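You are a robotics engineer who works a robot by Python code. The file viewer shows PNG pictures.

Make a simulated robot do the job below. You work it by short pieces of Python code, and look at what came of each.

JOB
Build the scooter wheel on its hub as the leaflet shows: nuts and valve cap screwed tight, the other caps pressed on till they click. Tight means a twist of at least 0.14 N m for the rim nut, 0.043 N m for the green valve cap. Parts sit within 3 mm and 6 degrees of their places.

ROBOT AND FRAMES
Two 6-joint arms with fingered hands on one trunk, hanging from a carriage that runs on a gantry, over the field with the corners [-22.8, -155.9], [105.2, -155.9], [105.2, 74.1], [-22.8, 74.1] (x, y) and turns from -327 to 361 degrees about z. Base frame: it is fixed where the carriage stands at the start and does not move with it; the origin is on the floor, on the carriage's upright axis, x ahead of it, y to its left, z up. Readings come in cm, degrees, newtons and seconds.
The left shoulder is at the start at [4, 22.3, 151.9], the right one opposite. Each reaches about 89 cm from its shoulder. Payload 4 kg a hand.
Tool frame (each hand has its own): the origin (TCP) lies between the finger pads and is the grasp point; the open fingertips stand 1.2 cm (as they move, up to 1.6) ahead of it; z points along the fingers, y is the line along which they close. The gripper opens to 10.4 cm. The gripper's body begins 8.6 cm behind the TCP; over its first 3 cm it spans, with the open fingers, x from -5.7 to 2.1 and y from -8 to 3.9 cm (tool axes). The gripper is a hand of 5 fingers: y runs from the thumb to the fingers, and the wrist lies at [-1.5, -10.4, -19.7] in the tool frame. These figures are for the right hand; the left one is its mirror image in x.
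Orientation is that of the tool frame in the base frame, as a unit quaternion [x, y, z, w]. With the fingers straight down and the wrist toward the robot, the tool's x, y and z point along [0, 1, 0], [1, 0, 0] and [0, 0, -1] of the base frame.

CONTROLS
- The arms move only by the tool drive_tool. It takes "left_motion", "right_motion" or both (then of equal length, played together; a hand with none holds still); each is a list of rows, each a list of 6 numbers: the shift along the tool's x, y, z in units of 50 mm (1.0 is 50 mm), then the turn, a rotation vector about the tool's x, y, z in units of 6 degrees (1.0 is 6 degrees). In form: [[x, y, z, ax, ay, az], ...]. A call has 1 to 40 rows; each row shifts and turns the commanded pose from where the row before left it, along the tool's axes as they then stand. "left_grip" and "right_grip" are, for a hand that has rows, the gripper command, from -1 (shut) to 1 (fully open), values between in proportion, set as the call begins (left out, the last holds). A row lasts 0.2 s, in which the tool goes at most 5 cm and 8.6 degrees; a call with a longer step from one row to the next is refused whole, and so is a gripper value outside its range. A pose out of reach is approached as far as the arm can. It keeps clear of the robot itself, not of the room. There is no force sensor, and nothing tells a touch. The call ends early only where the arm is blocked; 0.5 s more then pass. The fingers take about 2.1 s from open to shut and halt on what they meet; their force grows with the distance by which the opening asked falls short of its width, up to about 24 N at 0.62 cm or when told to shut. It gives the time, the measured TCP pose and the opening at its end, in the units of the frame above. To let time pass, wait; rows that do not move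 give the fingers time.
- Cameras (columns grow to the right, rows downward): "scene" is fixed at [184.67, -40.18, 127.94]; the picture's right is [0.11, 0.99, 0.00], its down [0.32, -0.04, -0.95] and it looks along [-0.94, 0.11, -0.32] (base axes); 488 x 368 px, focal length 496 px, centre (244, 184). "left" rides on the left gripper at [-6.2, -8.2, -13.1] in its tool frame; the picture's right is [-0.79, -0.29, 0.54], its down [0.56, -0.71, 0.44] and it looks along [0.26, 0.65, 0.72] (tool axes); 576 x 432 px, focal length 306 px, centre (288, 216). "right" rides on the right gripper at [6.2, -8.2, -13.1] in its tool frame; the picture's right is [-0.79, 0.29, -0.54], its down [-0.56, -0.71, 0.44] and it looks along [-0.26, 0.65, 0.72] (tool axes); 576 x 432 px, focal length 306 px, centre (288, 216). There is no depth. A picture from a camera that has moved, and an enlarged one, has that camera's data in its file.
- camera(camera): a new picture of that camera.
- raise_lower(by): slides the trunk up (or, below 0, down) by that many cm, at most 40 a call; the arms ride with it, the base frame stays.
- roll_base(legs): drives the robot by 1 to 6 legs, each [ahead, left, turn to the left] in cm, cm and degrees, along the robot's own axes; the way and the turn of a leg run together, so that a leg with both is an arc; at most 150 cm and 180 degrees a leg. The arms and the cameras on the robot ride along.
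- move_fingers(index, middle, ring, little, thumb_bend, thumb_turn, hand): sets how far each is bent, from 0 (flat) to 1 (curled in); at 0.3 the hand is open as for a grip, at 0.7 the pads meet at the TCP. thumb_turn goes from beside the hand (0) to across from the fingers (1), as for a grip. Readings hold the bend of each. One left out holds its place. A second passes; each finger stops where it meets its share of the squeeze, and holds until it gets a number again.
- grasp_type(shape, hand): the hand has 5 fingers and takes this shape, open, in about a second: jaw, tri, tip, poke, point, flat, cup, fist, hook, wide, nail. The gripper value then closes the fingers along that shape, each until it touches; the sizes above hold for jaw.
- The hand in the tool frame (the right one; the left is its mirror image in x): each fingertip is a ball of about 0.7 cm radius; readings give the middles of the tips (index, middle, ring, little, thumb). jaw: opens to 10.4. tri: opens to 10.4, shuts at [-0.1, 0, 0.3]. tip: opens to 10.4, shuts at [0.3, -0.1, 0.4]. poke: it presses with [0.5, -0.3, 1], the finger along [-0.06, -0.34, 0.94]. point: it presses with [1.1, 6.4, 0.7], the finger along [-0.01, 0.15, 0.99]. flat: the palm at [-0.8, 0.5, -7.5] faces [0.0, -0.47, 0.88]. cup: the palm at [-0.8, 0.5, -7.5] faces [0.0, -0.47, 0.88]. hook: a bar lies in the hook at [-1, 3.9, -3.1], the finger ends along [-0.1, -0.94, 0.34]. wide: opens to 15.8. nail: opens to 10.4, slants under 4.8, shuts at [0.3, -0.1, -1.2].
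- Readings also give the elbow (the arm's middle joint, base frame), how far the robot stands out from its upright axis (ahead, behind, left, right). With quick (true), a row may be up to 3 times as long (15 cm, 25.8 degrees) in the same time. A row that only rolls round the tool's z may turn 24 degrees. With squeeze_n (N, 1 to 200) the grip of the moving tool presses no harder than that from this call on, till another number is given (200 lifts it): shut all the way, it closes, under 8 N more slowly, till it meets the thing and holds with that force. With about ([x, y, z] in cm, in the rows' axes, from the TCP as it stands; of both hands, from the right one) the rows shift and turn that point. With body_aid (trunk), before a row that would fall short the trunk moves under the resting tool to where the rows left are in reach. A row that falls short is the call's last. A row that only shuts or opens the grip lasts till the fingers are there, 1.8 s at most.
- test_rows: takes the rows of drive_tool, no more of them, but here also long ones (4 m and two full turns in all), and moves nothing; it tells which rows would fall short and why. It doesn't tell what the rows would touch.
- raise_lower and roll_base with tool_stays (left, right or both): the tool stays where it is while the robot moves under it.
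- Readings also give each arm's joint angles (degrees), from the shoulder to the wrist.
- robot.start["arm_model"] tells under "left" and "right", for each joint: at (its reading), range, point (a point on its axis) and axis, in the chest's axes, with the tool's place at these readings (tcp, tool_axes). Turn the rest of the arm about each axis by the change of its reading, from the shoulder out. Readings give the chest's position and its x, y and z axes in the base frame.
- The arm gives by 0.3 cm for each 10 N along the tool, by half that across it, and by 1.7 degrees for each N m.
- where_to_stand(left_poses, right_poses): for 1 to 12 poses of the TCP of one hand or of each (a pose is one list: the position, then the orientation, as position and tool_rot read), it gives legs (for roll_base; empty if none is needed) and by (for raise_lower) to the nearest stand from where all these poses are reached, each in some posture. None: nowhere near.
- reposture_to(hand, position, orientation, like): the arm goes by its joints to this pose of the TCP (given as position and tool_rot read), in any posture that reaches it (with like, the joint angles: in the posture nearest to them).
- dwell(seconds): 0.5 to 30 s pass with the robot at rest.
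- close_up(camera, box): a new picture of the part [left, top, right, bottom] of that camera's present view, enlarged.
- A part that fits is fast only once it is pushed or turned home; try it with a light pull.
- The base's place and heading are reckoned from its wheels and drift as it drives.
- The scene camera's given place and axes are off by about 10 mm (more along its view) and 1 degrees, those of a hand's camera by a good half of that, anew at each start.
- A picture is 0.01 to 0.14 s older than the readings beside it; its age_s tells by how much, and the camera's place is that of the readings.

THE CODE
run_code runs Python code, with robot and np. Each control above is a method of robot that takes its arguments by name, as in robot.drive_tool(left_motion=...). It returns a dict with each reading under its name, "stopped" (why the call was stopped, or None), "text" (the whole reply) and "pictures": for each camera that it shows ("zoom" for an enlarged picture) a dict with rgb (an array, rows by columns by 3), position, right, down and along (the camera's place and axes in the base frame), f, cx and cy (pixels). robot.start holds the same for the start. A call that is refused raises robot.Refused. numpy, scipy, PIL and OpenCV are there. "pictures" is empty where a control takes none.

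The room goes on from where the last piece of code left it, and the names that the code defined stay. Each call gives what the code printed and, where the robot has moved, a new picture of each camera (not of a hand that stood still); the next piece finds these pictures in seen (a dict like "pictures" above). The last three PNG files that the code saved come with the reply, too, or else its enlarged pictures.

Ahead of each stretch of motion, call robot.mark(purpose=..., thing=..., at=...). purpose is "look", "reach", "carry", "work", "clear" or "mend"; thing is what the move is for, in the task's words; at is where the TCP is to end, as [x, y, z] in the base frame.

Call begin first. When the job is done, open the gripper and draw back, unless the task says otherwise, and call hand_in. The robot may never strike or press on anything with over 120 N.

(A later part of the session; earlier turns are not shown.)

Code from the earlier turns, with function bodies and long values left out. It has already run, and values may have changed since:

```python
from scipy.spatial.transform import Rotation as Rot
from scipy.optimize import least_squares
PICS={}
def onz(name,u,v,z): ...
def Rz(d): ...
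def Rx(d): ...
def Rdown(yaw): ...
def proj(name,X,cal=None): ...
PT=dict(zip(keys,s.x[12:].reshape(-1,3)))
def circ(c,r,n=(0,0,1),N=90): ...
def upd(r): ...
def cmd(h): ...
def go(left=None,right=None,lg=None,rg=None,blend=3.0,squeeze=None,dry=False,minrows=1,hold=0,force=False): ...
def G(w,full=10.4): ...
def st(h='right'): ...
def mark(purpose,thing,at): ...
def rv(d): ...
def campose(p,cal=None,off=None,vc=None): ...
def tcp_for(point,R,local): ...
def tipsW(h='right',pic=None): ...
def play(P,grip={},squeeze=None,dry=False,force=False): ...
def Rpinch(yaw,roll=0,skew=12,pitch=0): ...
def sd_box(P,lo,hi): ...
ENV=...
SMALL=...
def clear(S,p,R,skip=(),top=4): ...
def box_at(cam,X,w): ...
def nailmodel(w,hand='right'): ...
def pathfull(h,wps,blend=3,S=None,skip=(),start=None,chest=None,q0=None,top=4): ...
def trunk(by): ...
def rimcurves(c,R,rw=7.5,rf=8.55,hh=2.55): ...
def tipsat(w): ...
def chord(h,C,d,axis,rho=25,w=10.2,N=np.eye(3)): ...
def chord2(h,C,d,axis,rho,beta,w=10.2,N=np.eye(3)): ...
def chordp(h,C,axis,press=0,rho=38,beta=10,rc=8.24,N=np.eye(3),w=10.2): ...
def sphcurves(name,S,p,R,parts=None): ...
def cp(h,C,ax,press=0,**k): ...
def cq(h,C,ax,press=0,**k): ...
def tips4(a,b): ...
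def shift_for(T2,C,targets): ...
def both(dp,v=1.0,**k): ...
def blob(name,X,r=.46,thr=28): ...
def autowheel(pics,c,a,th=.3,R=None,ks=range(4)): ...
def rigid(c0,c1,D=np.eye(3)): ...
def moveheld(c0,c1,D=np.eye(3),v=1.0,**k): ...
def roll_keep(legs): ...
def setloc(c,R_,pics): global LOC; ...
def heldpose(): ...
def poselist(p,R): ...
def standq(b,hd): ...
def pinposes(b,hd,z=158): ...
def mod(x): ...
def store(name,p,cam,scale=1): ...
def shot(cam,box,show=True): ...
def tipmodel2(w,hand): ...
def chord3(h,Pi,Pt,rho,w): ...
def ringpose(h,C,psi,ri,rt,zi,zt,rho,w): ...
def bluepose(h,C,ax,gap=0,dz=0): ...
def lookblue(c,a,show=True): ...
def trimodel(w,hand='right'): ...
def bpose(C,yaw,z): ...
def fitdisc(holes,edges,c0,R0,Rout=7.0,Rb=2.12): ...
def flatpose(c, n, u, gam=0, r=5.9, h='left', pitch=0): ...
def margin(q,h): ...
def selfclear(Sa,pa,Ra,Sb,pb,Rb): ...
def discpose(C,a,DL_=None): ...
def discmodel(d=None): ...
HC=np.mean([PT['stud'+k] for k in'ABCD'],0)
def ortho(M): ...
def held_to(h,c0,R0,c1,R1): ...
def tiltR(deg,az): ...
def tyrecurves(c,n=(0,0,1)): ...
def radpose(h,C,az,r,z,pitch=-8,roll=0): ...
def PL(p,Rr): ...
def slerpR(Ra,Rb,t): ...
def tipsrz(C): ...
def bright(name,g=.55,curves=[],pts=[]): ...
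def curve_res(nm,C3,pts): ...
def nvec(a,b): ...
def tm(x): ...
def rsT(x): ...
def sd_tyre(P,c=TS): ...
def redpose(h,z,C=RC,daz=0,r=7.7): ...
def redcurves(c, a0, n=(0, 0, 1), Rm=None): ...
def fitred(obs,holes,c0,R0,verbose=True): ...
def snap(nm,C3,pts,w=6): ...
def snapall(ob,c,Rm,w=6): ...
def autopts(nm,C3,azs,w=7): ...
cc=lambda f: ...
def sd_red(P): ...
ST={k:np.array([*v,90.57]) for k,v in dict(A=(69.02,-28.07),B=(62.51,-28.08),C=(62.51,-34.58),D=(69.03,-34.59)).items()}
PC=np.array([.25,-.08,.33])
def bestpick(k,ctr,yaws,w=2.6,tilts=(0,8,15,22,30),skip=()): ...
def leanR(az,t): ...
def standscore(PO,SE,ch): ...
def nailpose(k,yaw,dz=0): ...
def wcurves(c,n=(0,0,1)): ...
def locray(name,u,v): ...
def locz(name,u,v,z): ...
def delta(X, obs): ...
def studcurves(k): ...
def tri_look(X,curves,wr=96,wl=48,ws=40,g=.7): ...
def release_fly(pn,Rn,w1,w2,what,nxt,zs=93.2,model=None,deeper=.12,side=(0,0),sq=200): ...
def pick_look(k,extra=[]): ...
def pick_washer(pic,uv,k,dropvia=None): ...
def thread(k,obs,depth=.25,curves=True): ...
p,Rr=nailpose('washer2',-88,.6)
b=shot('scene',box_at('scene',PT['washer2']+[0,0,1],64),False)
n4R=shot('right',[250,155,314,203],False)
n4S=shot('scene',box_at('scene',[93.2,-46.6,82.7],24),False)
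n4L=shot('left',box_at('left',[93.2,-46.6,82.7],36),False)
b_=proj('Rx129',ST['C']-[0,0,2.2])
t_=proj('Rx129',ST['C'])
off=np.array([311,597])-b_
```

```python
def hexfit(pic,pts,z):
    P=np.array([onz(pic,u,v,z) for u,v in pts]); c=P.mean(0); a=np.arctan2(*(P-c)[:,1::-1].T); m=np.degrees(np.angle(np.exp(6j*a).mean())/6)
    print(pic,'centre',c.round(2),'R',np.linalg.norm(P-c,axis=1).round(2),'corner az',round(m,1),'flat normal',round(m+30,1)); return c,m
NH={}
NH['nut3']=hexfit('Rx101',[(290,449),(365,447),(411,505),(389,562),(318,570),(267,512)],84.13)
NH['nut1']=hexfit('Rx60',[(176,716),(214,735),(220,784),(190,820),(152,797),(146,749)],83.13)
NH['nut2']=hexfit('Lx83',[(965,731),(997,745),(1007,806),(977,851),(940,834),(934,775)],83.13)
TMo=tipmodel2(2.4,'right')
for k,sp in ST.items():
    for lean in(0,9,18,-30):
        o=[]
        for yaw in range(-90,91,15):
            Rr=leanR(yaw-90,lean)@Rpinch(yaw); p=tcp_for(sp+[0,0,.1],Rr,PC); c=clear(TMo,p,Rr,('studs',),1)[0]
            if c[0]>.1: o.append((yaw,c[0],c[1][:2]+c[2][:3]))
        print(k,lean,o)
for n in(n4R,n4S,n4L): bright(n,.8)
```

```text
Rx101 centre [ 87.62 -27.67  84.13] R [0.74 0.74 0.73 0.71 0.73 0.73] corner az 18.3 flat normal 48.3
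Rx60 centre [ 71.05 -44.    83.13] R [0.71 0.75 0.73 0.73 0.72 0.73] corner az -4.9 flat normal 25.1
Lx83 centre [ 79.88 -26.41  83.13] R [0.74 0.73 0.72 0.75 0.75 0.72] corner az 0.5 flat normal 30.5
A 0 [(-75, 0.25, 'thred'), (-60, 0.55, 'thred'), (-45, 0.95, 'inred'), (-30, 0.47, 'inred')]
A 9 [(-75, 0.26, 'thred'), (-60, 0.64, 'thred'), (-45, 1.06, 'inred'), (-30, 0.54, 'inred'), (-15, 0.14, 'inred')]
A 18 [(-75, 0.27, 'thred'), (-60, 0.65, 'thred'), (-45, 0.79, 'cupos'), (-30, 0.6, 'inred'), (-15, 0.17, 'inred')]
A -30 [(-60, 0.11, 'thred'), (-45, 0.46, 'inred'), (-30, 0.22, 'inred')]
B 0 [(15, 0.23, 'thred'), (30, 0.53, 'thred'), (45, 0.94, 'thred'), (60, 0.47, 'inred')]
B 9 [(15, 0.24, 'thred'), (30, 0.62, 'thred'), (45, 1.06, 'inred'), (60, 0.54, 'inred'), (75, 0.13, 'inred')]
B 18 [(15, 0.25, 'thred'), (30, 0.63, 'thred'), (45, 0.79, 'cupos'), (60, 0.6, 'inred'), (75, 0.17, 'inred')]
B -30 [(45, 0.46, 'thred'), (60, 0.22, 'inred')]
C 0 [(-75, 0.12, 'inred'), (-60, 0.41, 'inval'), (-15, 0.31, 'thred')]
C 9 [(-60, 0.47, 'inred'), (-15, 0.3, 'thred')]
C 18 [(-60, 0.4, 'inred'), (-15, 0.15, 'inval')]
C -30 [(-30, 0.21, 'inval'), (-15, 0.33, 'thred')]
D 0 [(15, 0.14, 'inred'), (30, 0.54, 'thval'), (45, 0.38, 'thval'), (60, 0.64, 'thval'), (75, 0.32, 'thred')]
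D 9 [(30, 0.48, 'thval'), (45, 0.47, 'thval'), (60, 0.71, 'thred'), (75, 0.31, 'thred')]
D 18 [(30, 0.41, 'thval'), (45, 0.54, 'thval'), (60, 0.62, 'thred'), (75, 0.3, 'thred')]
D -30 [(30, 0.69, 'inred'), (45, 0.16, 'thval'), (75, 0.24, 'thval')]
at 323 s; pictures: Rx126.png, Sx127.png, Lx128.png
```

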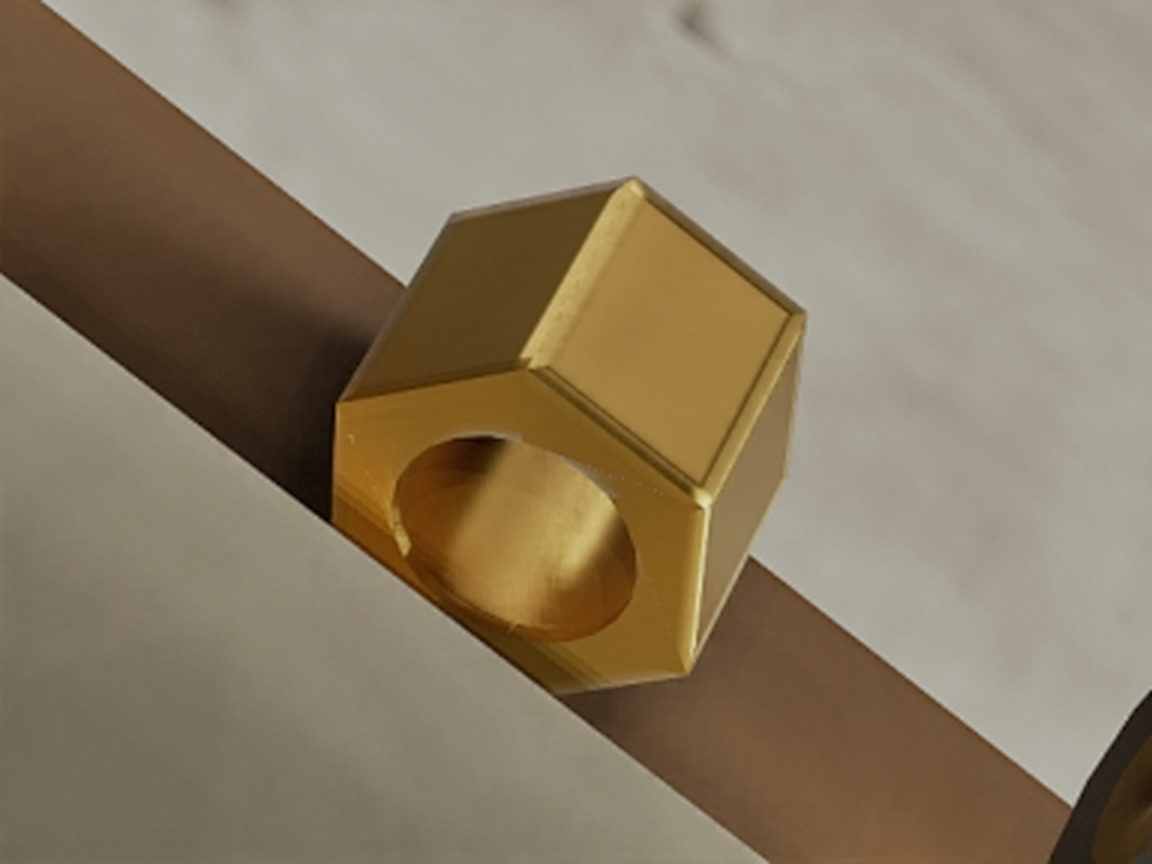

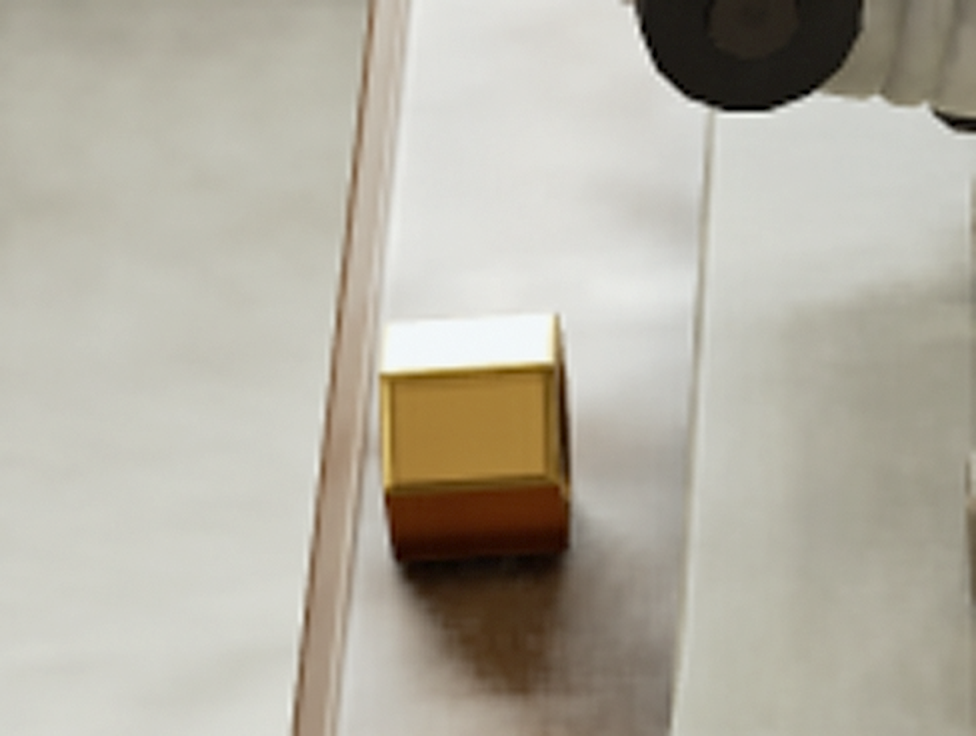

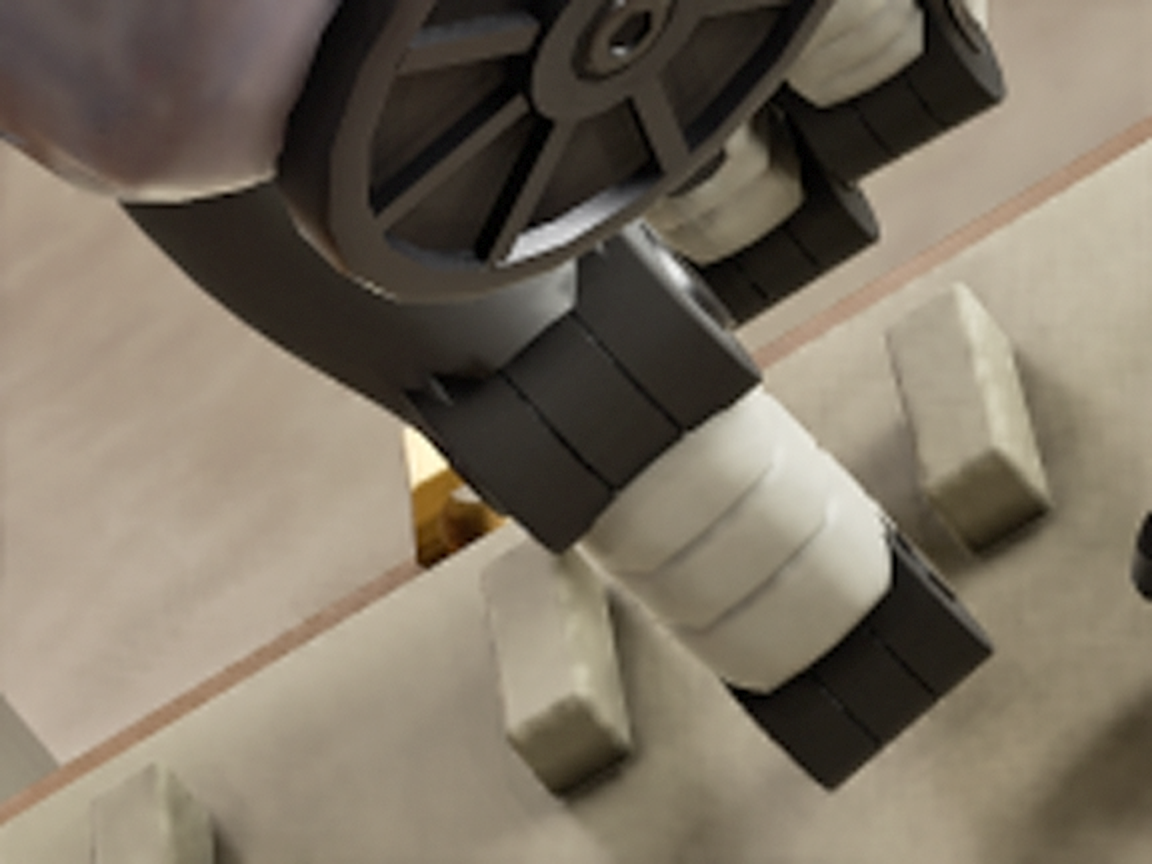

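```python
P4=np.array([onz('Rx126',u,v,83.3) for u,v in[(530,365),(635,180),(803,315),(702,500)]]); print(P4.round(2),P4.mean(0).round(2))
PC=np.array([.25,-.1,.34]); SK=15
def pinchR(yaw,lean=0): return leanR(yaw-90,lean)@Rdown(yaw)@Rz(SK)
def pinchpose(ctr,yaw,lean=0): Rr=pinchR(yaw,lean); return tcp_for(ctr,Rr,PC),Rr
Rr=pinchR(0); print('pinch line',Rr@(np.array([.6,1.05,.45])-[-.1,-1.25,.23]))
TMo=tipmodel2(2.5,'right')
for k,z,opts in(('nut3',83.9,[(-71.7,0),(-11.7,0)]),('nut1',82.9,[(25,12),(25,15),(25,18),(25,22)]),('nut2',82.9,[(90.5,9),(90.5,14),(90.5,18),(100,12)])):
    for yaw,lean in opts: print(k,yaw,lean,clear(TMo,*pinchpose(np.r_[NH[k][0][:2],z],yaw,lean),(k,),5))
pc,Rc=cmd('right'); mark('clear','washer',pc+[0,0,4])
play({'right':[(pc+[0,0,-.03],Rc)]*4},{'right':G(1.9)},squeeze=200)
pN,RN=pinchpose(np.r_[NH['nut3'][0][:2],83.9],-71.7)
mark('reach','nut',pN)
Wr=[(np.r_[pc[:2],93.5],Rc,2.5),(np.r_[pN[:2]+[-2,0],94],RN,4)]
pathfull('right',Wr,1.2,nailmodel(1.9)); go(right=Wr,blend=1.2)
upd(robot.grasp_type(shape='tip',hand='right'))
b=shot('left',box_at('left',np.r_[HC[:2],89.5],70),False); bright(b,.7); c=shot('scene',box_at('scene',np.r_[HC[:2],90],64),False); bright(c,.7)
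```

```text
[[ 93.9  -46.25  83.3 ]
 [ 93.9  -47.3   83.3 ]
 [ 93.17 -47.29  83.3 ]
 [ 93.18 -46.25  83.3 ]] [ 93.54 -46.77  83.3 ]
pinch line [ 2.4   0.08 -0.22]
nut3 -71.7 0 [(0.12, 'index', 'tray'), (0.19, 'thumb', 'tray'), (1.14, 'index', 'table'), (1.2, 'thumb', 'table'), (2.78, 'thumb', 'cap1')]
nut3 -11.7 0 [(0.12, 'index', 'tray'), (0.19, 'thumb', 'tray'), (1.14, 'index', 'table'), (1.2, 'thumb', 'table'), (3.44, 'curl', 'tray')]
nut1 25 12 [(0.08, 'thumb', 'tyre'), (0.13, 'index', 'table'), (0.24, 'thumb', 'table'), (0.95, 'index', 'tyre'), (1.75, 'curl', 'tyre')]
nut1 25 15 [(0.13, 'index', 'table'), (0.25, 'thumb', 'table'), (0.26, 'thumb', 'tyre'), (1.08, 'index', 'tyre'), (1.92, 'curl', 'tyre')]
nut1 25 18 [(0.13, 'index', 'table'), (0.26, 'thumb', 'table'), (0.41, 'thumb', 'tyre'), (1.21, 'index', 'tyre'), (2.09, 'curl', 'tyre')]
nut1 25 22 [(0.13, 'index', 'table'), (0.27, 'thumb', 'table'), (0.62, 'thumb', 'tyre'), (1.37, 'index', 'tyre'), (2.23, 'index', 'cap3')]
nut2 90.5 9 [(-0.09, 'thumb', 'tyre'), (0.13, 'index', 'table'), (0.23, 'thumb', 'table'), (1.13, 'thumb', 'cap2'), (1.56, 'index', 'tray')]
nut2 90.5 14 [(0.13, 'index', 'table'), (0.25, 'thumb', 'table'), (0.38, 'thumb', 'tyre'), (1.11, 'thumb', 'cap2'), (1.46, 'index', 'tray')]
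nut2 90.5 18 [(0.13, 'index', 'table'), (0.26, 'thumb', 'table'), (0.59, 'thumb', 'tyre'), (0.98, 'curl', 'nut3'), (1.09, 'thumb', 'cap2')]
nut2 100 12 [(0.13, 'index', 'table'), (0.24, 'thumb', 'table'), (0.8, 'thumb', 'tyre'), (1.05, 'thumb', 'cap2'), (1.38, 'thumb', 'tray')]
right rows 10 ikerr 0 qmin [-45.  -9.  84. -48. -83.  87.] qmax [ -2.   3. 109. -44. -53.  98.] [(0.32, 'index', 'valve'), (0.4, 'index', 'red'), (0.51, 'thumb', 'studs'), (2.1, 'thumb', 'post')]
at 329 s; pictures: scene, right, Lx134.png, Sx135.png
```

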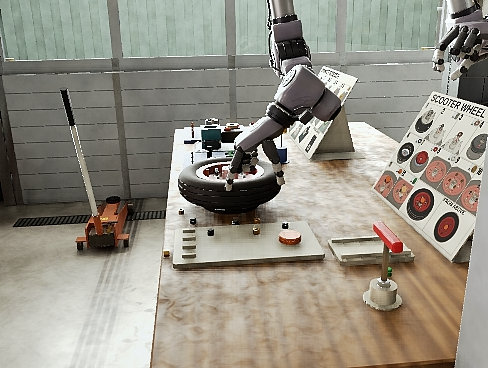

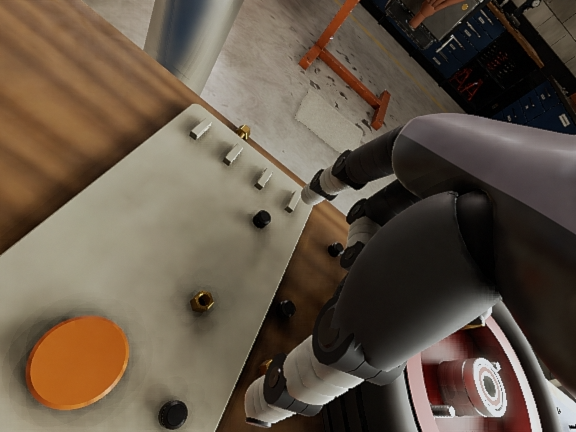

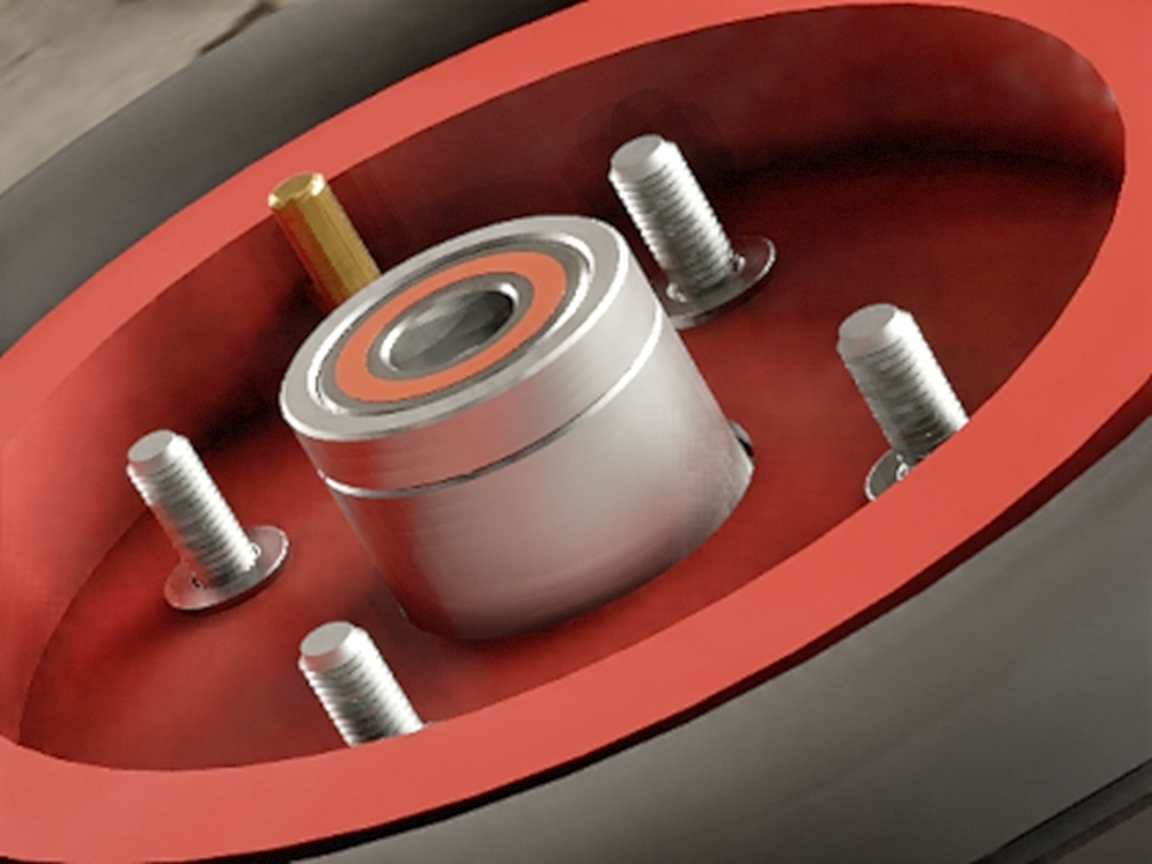

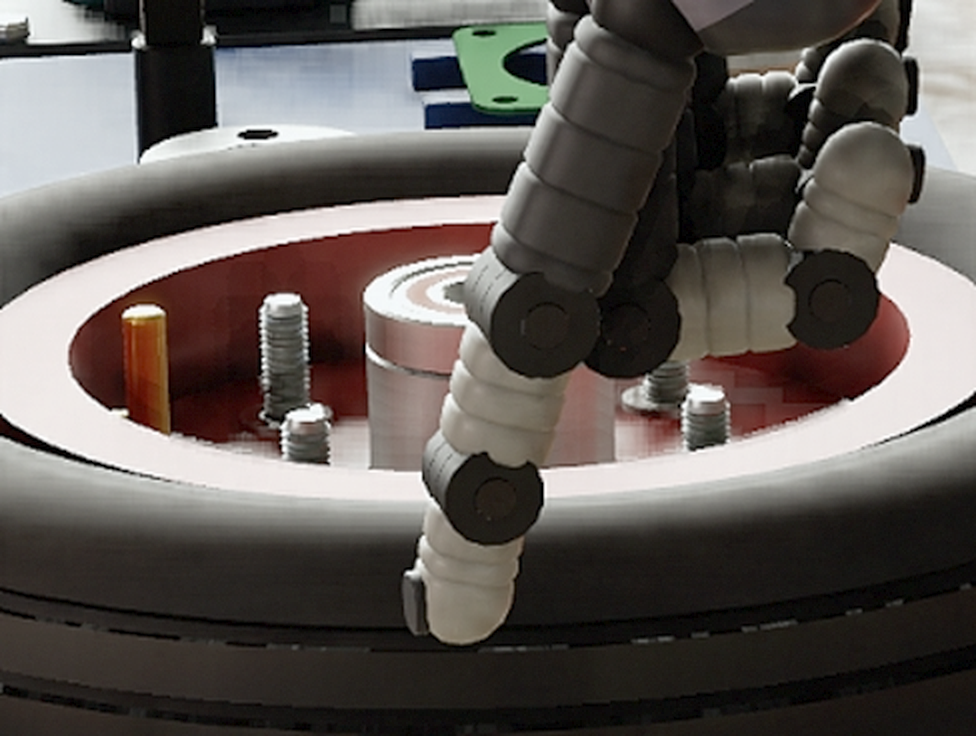

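```python
def pinchR(yaw,lean=0): return leanR(yaw-90,lean)@Rdown(yaw)@Rx(-4)@Rz(SK)
def hexcurves(c,a,Rm=np.eye(3),h=1.05,R_=.73):
    # c: centre of the top face
    T=np.array([c+Rm@np.r_[R_*Rz(a+60*k)[:2,0],0] for k in range(7)]); return [T,T-Rm[:,2]*h,circ(c,.43,Rm[:,2],25)]
NT={k:np.r_[NH[k][0][:2],(83.0 if k=='nut3' else 82.0)+1.07] for k in NH}
print(pinchR(0)@(np.array([.6,1.05,.45])-[-.1,-1.25,.23]))
pN,RN=pinchpose(NT['nut3']+[0,0,-.27+.55],-71.7)
Wr=[(pN+[0,0,3],RN,2.2),(pN,RN,1.0)]
pathfull('right',Wr,2,tipmodel2(2.6,'right'),skip=('nut3',))
go(right=Wr,blend=2,rg=G(2.6),hold=1); st('right')
def part_look(X,curves,cams=('right','left','scene'),w=dict(right=130,left=56,scene=48)):
    N=[shot(c,box_at(c,X,w[c]),False) for c in cams]
    for n in N: bright(n,.7,curves)
    print(N,[proj(n,X).round().tolist() for n in N]); return N
N=part_look(NT['nut3'],hexcurves(NT['nut3'],18.3)); print((tipsW('right',N[0])[[0,4]]-NT['nut3']).round(2))
```

```text
[ 2.41  0.08 -0.05]
right rows 7 ikerr 0 qmin [ -2.  -9.  55. -53. -82.  93.] qmax [  6.  -8.  84. -47. -69. 112.] [(0.49, 'thumb', 'tray'), (0.72, 'index', 'tray'), (1.51, 'thumb', 'table'), (3.02, 'curl', 'tyre')]
right t 333.5 pos [ 87.34 -27.81  84.62] err [-0.03 -0.05 -0.07] roterr [ 0.16  0.12 -0.19] w 2.4 bend [0.64, 0.93, 0.95, 0.96, 0.6, 1.0] 
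  tips [[0.68, 1.56, 0.4], [-0.99, -0.38, -4.74], [-2.65, -0.71, -5.57], [-4.23, -0.88, -6.2], [0.09, -1.77, 0.18]] q [5.6, -7.5, 0.0, 55.1, -52.9, -68.8, 111.5]
['Rx136', 'Lx137', 'Sx138'] [[577.0, 429.0], [539.0, 467.0], [491.0, 371.0]]
[[ 0.44 -1.67  0.27]
 [-0.33  1.63  0.27]]
at 334 s; pictures: scene, right, Rx136.png, Lx137.png, Sx138.png
```

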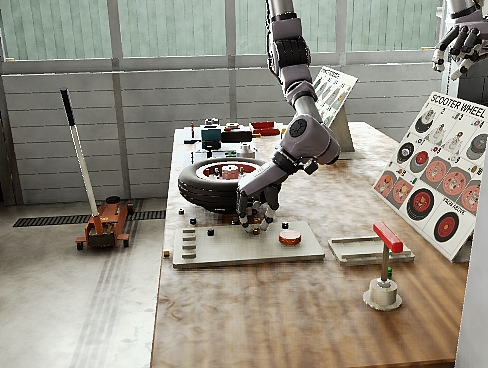

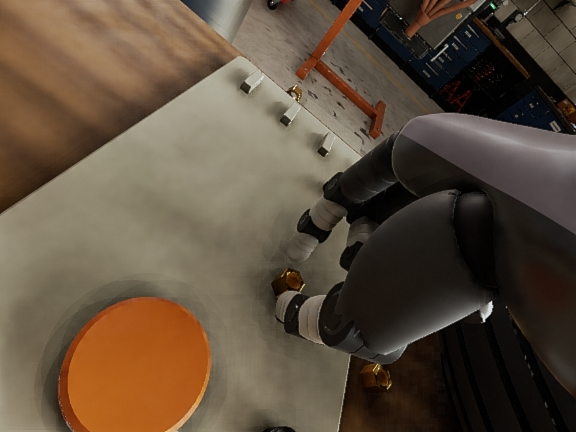

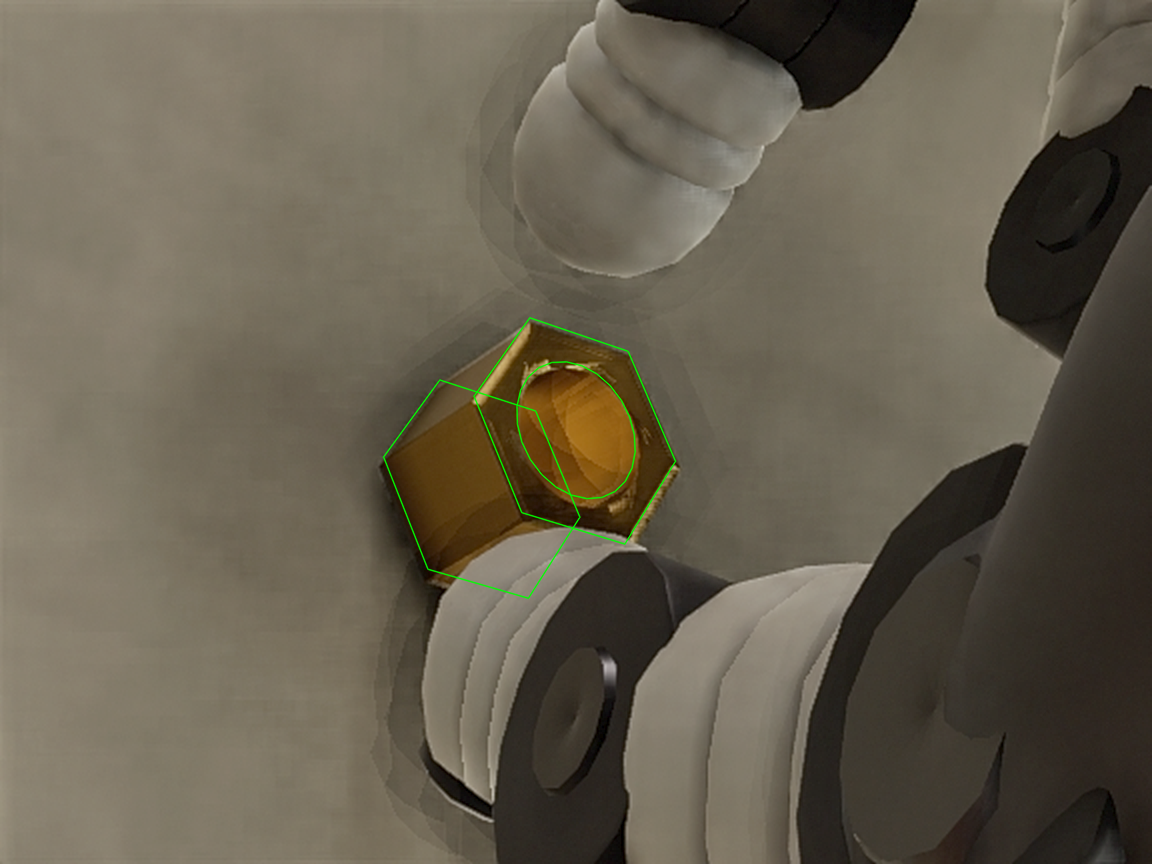

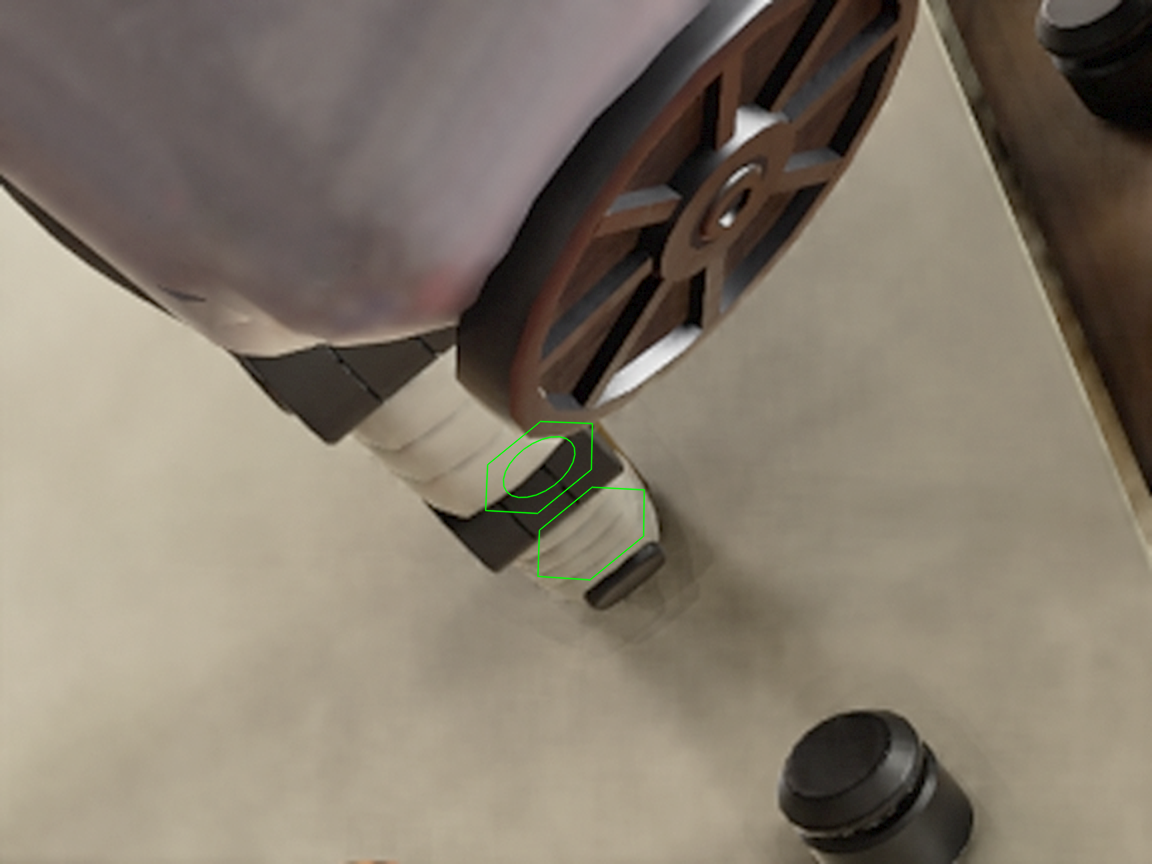

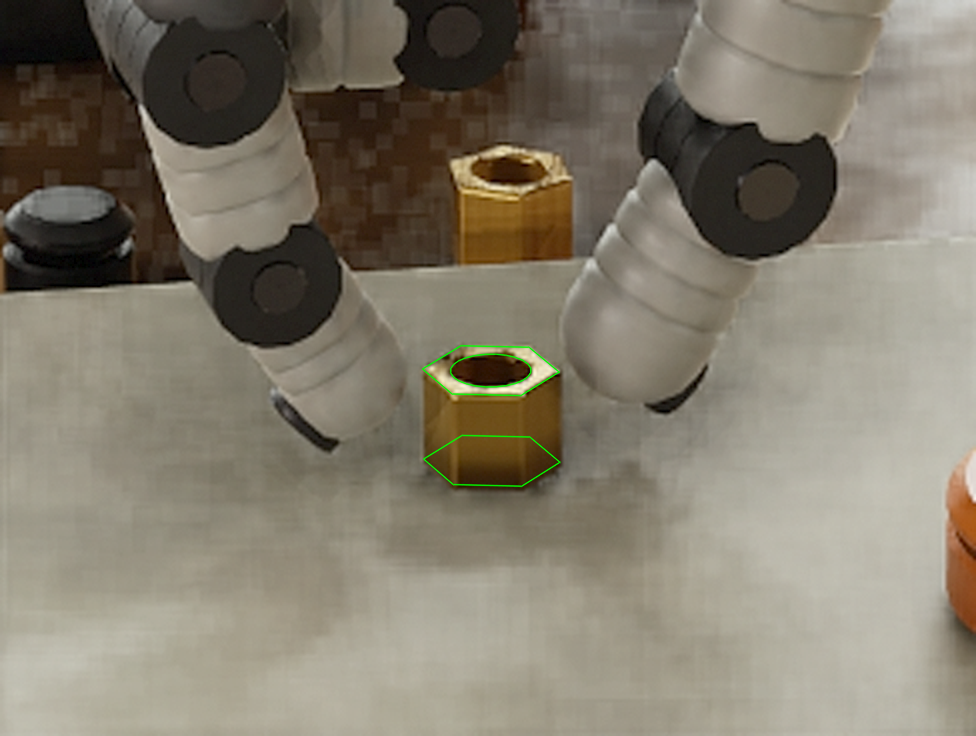

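```python
def pick_tip(top,d,k,yaw,lean,what,height=1.07,sq=8,gap=.55,first=None,model=None):
    # top: centre of the part's top face; d: last shift of the hand before closing
    global HL
    pc,Rc=cmd('right'); go(right=[(pc+np.array(d),Rc,.4)]); 
    play({'right':[cmd('right')]*6},{'right':-1},squeeze=sq); st('right')
    pc,Rc=cmd('right'); HL=(Rc.T@(top-pc),Rc.T)   # top centre and the part's axes in the hand
    Rr=pinchR(yaw,lean); pB=tcp_for(ST[k]+[0,0,gap+height],Rr,HL[0]); mark('carry',what,pB)
    zs=94.3
    Wr=[(pc+[0,0,1.2],Rc,1.0)]+([(pc+first,Rc,2.5)] if first is not None else [])
    q=Wr[-1][0]; Wr+=[(np.r_[q[:2],zs],slerpR(Rc,Rr,.15),3.5),(np.r_[pB[:2],zs],Rr,4),(pB,Rr,1.2)]
    bl=[.5]+[2]*(len(Wr)-4)+[2.5,1.2,1]
    S=tipmodel2(1.2,'right'); S['part']=np.array([np.r_[HL[0]-HL[1][:,2]*height/2,.75]])
    pathfull('right',Wr,bl,S,skip=('tray','table',what if what in SMALL else ''))
    go(right=Wr,blend=bl,hold=1); st('right')
    return heldtop()
def heldtop(pose=None):
    pc,Rc=pose or cmd('right'); return pc+Rc@HL[0],Rc@HL[1]
SMALL.pop('nut3')
c,Rm=pick_tip(NT['nut3'],[-.04,.02,-.53],'C',-60,0,'nut')
N=part_look(ST['C']+[0,0,.8],hexcurves(c,18.3,Rm)+studcurves('C')); print([proj(n,c).round().tolist() for n in N],[proj(n,ST['C']).round().tolist() for n in N])
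```

```text
right t 336.9 pos [ 87.57 -27.72  84.37] err [0.24 0.02 0.21] roterr [ 0.06 -0.22  0.05] w 0.61 bend [0.7, 1.0, 1.0, 1.0, 0.66, 1.0] 
  tips [[0.54, 0.72, 0.42], [-0.96, -0.43, -5.73], [-2.71, -0.58, -6.52], [-4.13, -0.82, -6.98], [-0.2, -1.36, 0.25]] q [6.0, -7.6, 0.0, 53.8, -53.4, -68.0, 112.5]
right rows 13 ikerr 0 qmin [-44. -10.  55. -53. -79.  90.] qmax [  6.   1. 110. -45. -60. 112.] [(0.19, 'part', 'studs'), (0.83, 'thumb', 'studs'), (0.84, 'index', 'studs'), (1.19, 'part', 'post')]
right t 340.1 pos [ 62.34 -34.78  92.22] err [ 0.12 -0.06 -0.06] roterr [-0.19 -0.09  0.08] w 0.56 bend [0.69, 1.0, 1.0, 1.0, 0.66, 1.0] 
  tips [[0.64, 0.75, 0.43], [-1.01, -0.21, -5.95], [-2.68, -0.39, -6.68], [-4.28, -0.71, -7.01], [-0.06, -1.36, 0.29]] q [-43.3, 1.0, 0.0, 106.1, -46.3, -59.5, 99.4]
['Rx139', 'Lx140', 'Sx141'] [[571.0, 426.0], [521.0, 458.0], [497.0, 381.0]]
[[648.0, 378.0], [485.0, 392.0], [495.0, 319.0]] [[501.0, 471.0], [557.0, 521.0], [499.0, 441.0]]
at 340 s; pictures: scene, right, Rx139.png, Lx140.png, Sx141.png
```

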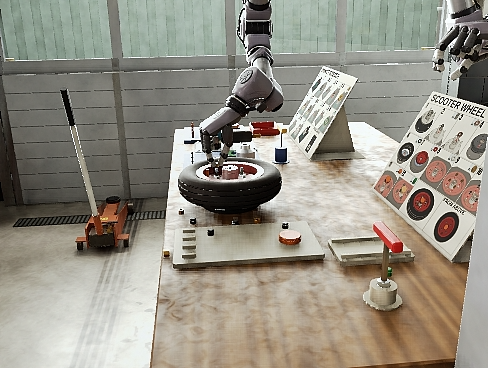

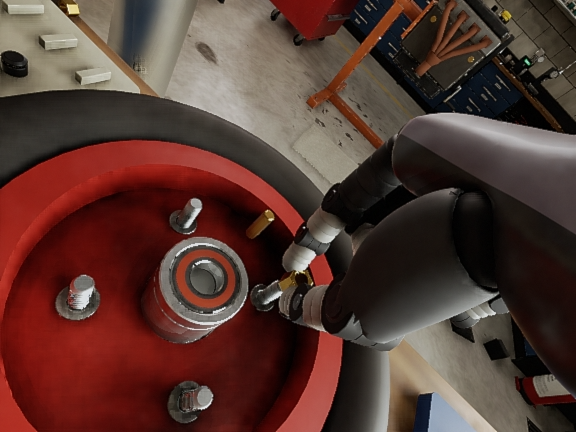

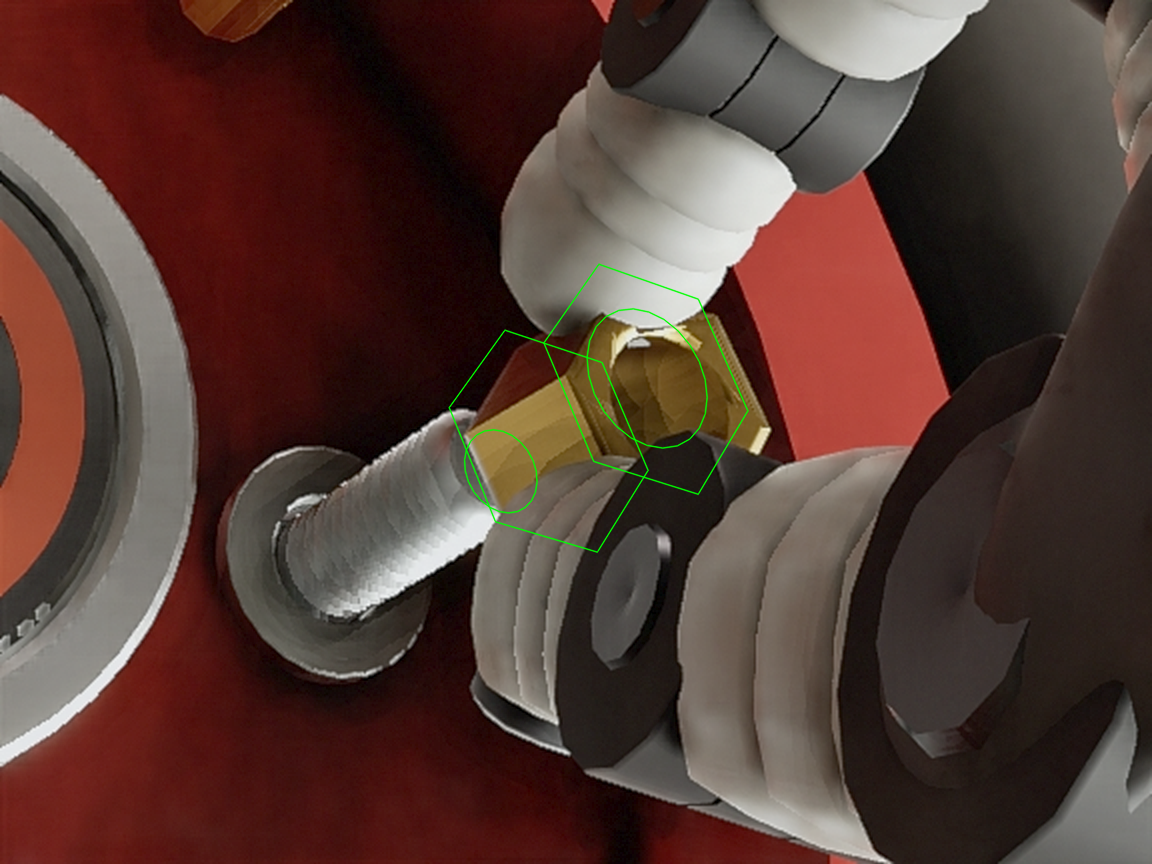

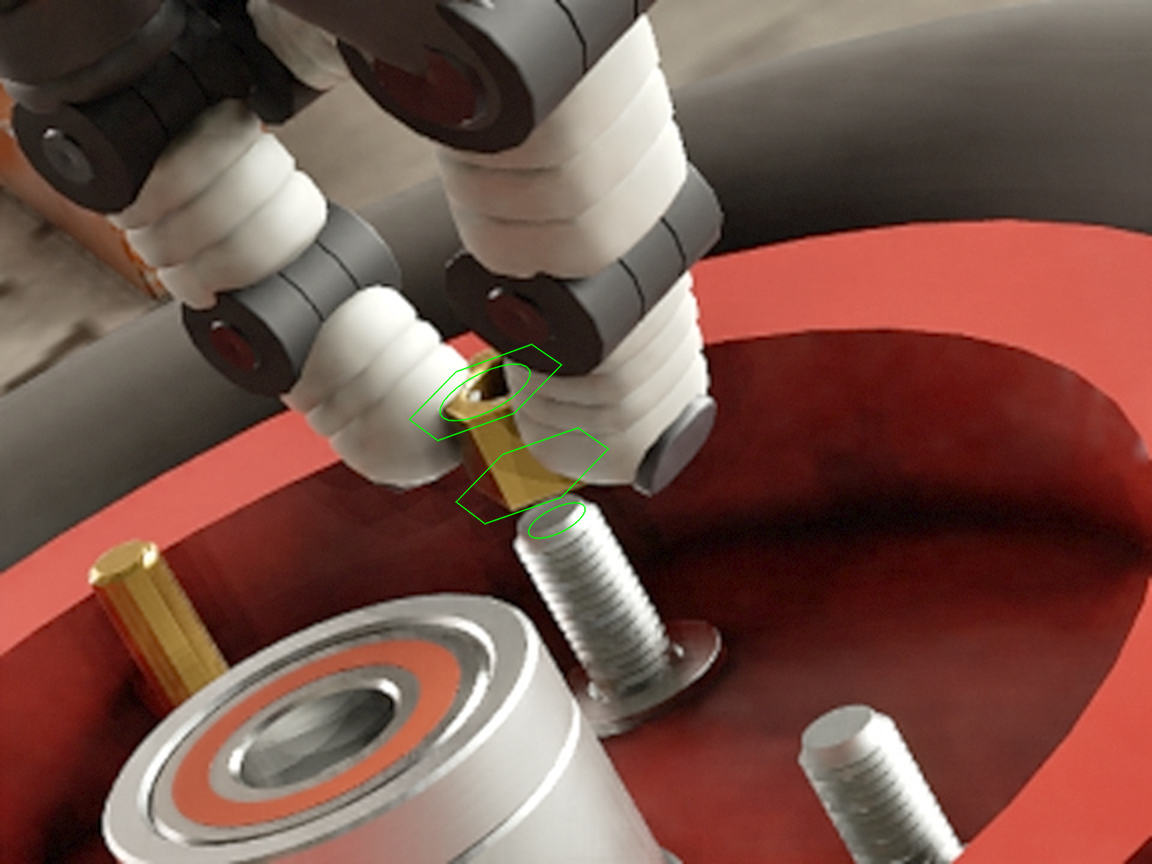

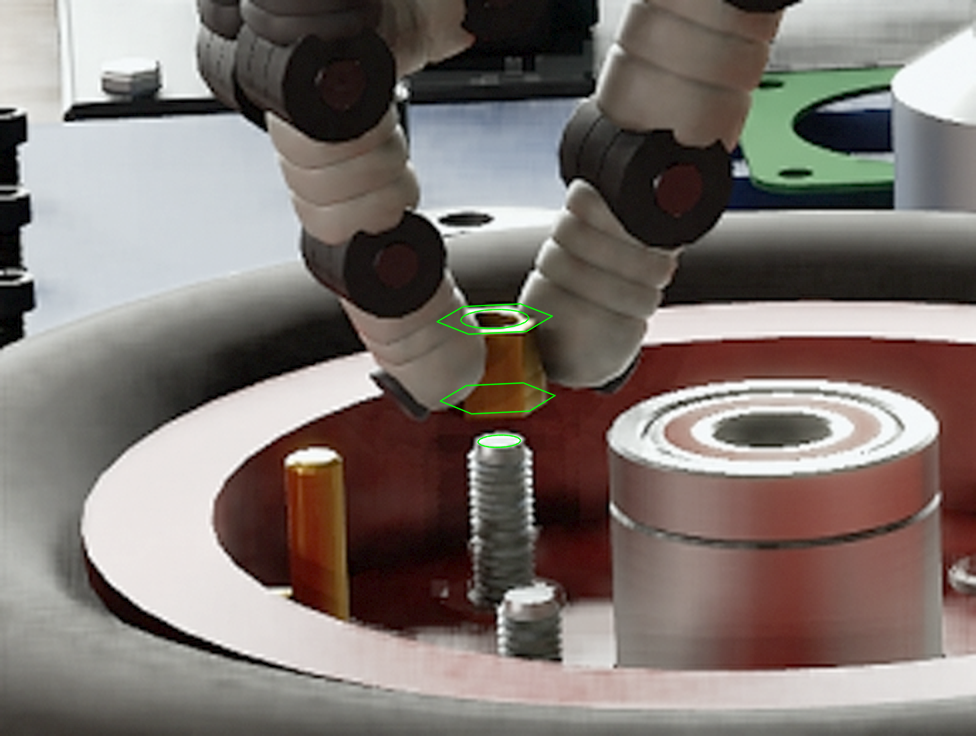

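```python
def fithex(obs,c,Rm,a,offs,h=1.05,R_=.73):
    # obs: (pic,'t'/'b'/'c',u,v) corners (nearest is matched) or top centre; offs: pic -> (seen - predicted) of the target
    def pts(x):
        R2=rv(x[3:6])@Rm; c2=c+x[:3]; T=np.array([c2+R2@np.r_[R_*Rz(a+60*k)[:2,0],0] for k in range(6)]); return c2,R2,{'t':T,'b':T-R2[:,2]*h,'c':c2[None],'d':(c2-R2[:,2]*h)[None]}
    x=np.zeros(6)
    for it in range(3):
        c2,R2,Pp=pts(x); idx=[np.argmin(np.linalg.norm(proj(n,Pp[k])+offs.get(n,0)-[u,v],axis=1)) for n,k,u,v in obs]
        def rs_(x):
            c2,R2,Pp=pts(x); r=[]
            for (n,k,u,v),i in zip(obs,idx):
                s=np.linalg.norm(c-campose(PICS[n])[0])/(PICS[n]['f']*PICS[n]['scale']); r+=list((proj(n,Pp[k][i])+offs.get(n,0)-[u,v])*s/.04)
            return np.r_[r,x[3:]/10]
        s=least_squares(rs_,x,loss='soft_l1'); x=s.x
    c2,R2,Pp=pts(x); print('top',c2.round(2),'bottom',Pp['d'][0].round(2),'tilt',np.degrees(R2[:2,2]).round(1),'turn',x[5].round(1),'res',s.fun.round(1)); return c2,R2
offs={'Rx139':np.array([329,565])-proj('Rx139',np.r_[ST['C'][:2],88.55]),'Lx140':np.array([553,516])-proj('Lx140',ST['C']),'Sx141':np.array([500,440])-proj('Sx141',ST['C'])}; print(offs,ST['C'])
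offs['Rx139']=np.array([-3,-12.])
c2,R2=fithex([('Rx139','t',567,376),('Rx139','b',468,436),('Rx139','t',768,430),('Rx139','t',716,316),('Lx140','b',510,510),('Lx140','b',585,485),('Lx140','t',472,420),('Sx141','c',497,321),('Sx141','b',465,416),('Sx141','b',524,417)],c,Rm,18.3,offs)
```

```text
{'Rx139': array([-13.64,  -7.05]), 'Lx140': array([-3.81, -4.54]), 'Sx141': array([ 0.71, -1.26])} [ 62.5  -34.59  90.57]
top [ 62.2  -34.62  92.06] bottom [ 62.25 -34.68  91.01] tilt [-2.6  3.1] turn 3.3 res [ 0.1  0.1  0.5 -1.3 -0.  -0.   0.3  0.3  0.1  0.4  1.2  0.4 -0.5  2.  -1.7  0.2  0.7 -0.6  0.2 -1.1 -0.3 -0.2  0.3]
at 340 s; pictures: none, as the robot has not moved
```

```python
def upright(R2,k=1.):
    n=R2[:,2]; ax=np.cross(n,[0,0,1]); return Rot.from_rotvec(ax*k*np.arcsin(np.linalg.norm(ax))/max(np.linalg.norm(ax),1e-9)).as_matrix()
def put_on(k,c2,R2,depth,h=1.05,kt=.85,X=None):
    global HL
    X=ST[k] if X is None else X
    pc,Rc=cmd('right'); HL=(Rc.T@(c2-pc),Rc.T@R2); b=c2-R2[:,2]*h; D=upright(R2,kt)
    f=lambda z:(np.r_[X[:2],z]+D@(pc-b),D@Rc)
    go(right=[(*f(min(b[2]-.05,X[2]+.35)),.3),(*f(X[2]-depth),.3)],blend=.05,hold=1); st('right')
    return heldtop()
c,Rm=put_on('C',c2,R2,.4)
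N=part_look(ST['C']+[0,0,.2],hexcurves(c,18.3,Rm)+studcurves('C'))
```

```text
right t 342.2 pos [ 62.54 -34.6   91.44] err [0.02 0.08 0.  ] roterr [ 0.12 -0.16  0.06] w 0.36 bend [0.69, 1.0, 1.0, 1.0, 0.68, 1.0] 
  tips [[0.64, 0.75, 0.43], [-1.01, -0.21, -5.95], [-2.68, -0.39, -6.68], [-4.28, -0.71, -7.01], [-0.14, -1.44, 0.43]] q [-41.5, 2.2, 0.0, 105.9, -40.6, -61.5, 95.3]
['Rx142', 'Lx143', 'Sx144'] [[572.0, 441.0], [507.0, 463.0], [499.0, 385.0]]
at 342 s; pictures: scene, right, Rx142.png, Lx143.png, Sx144.png
```

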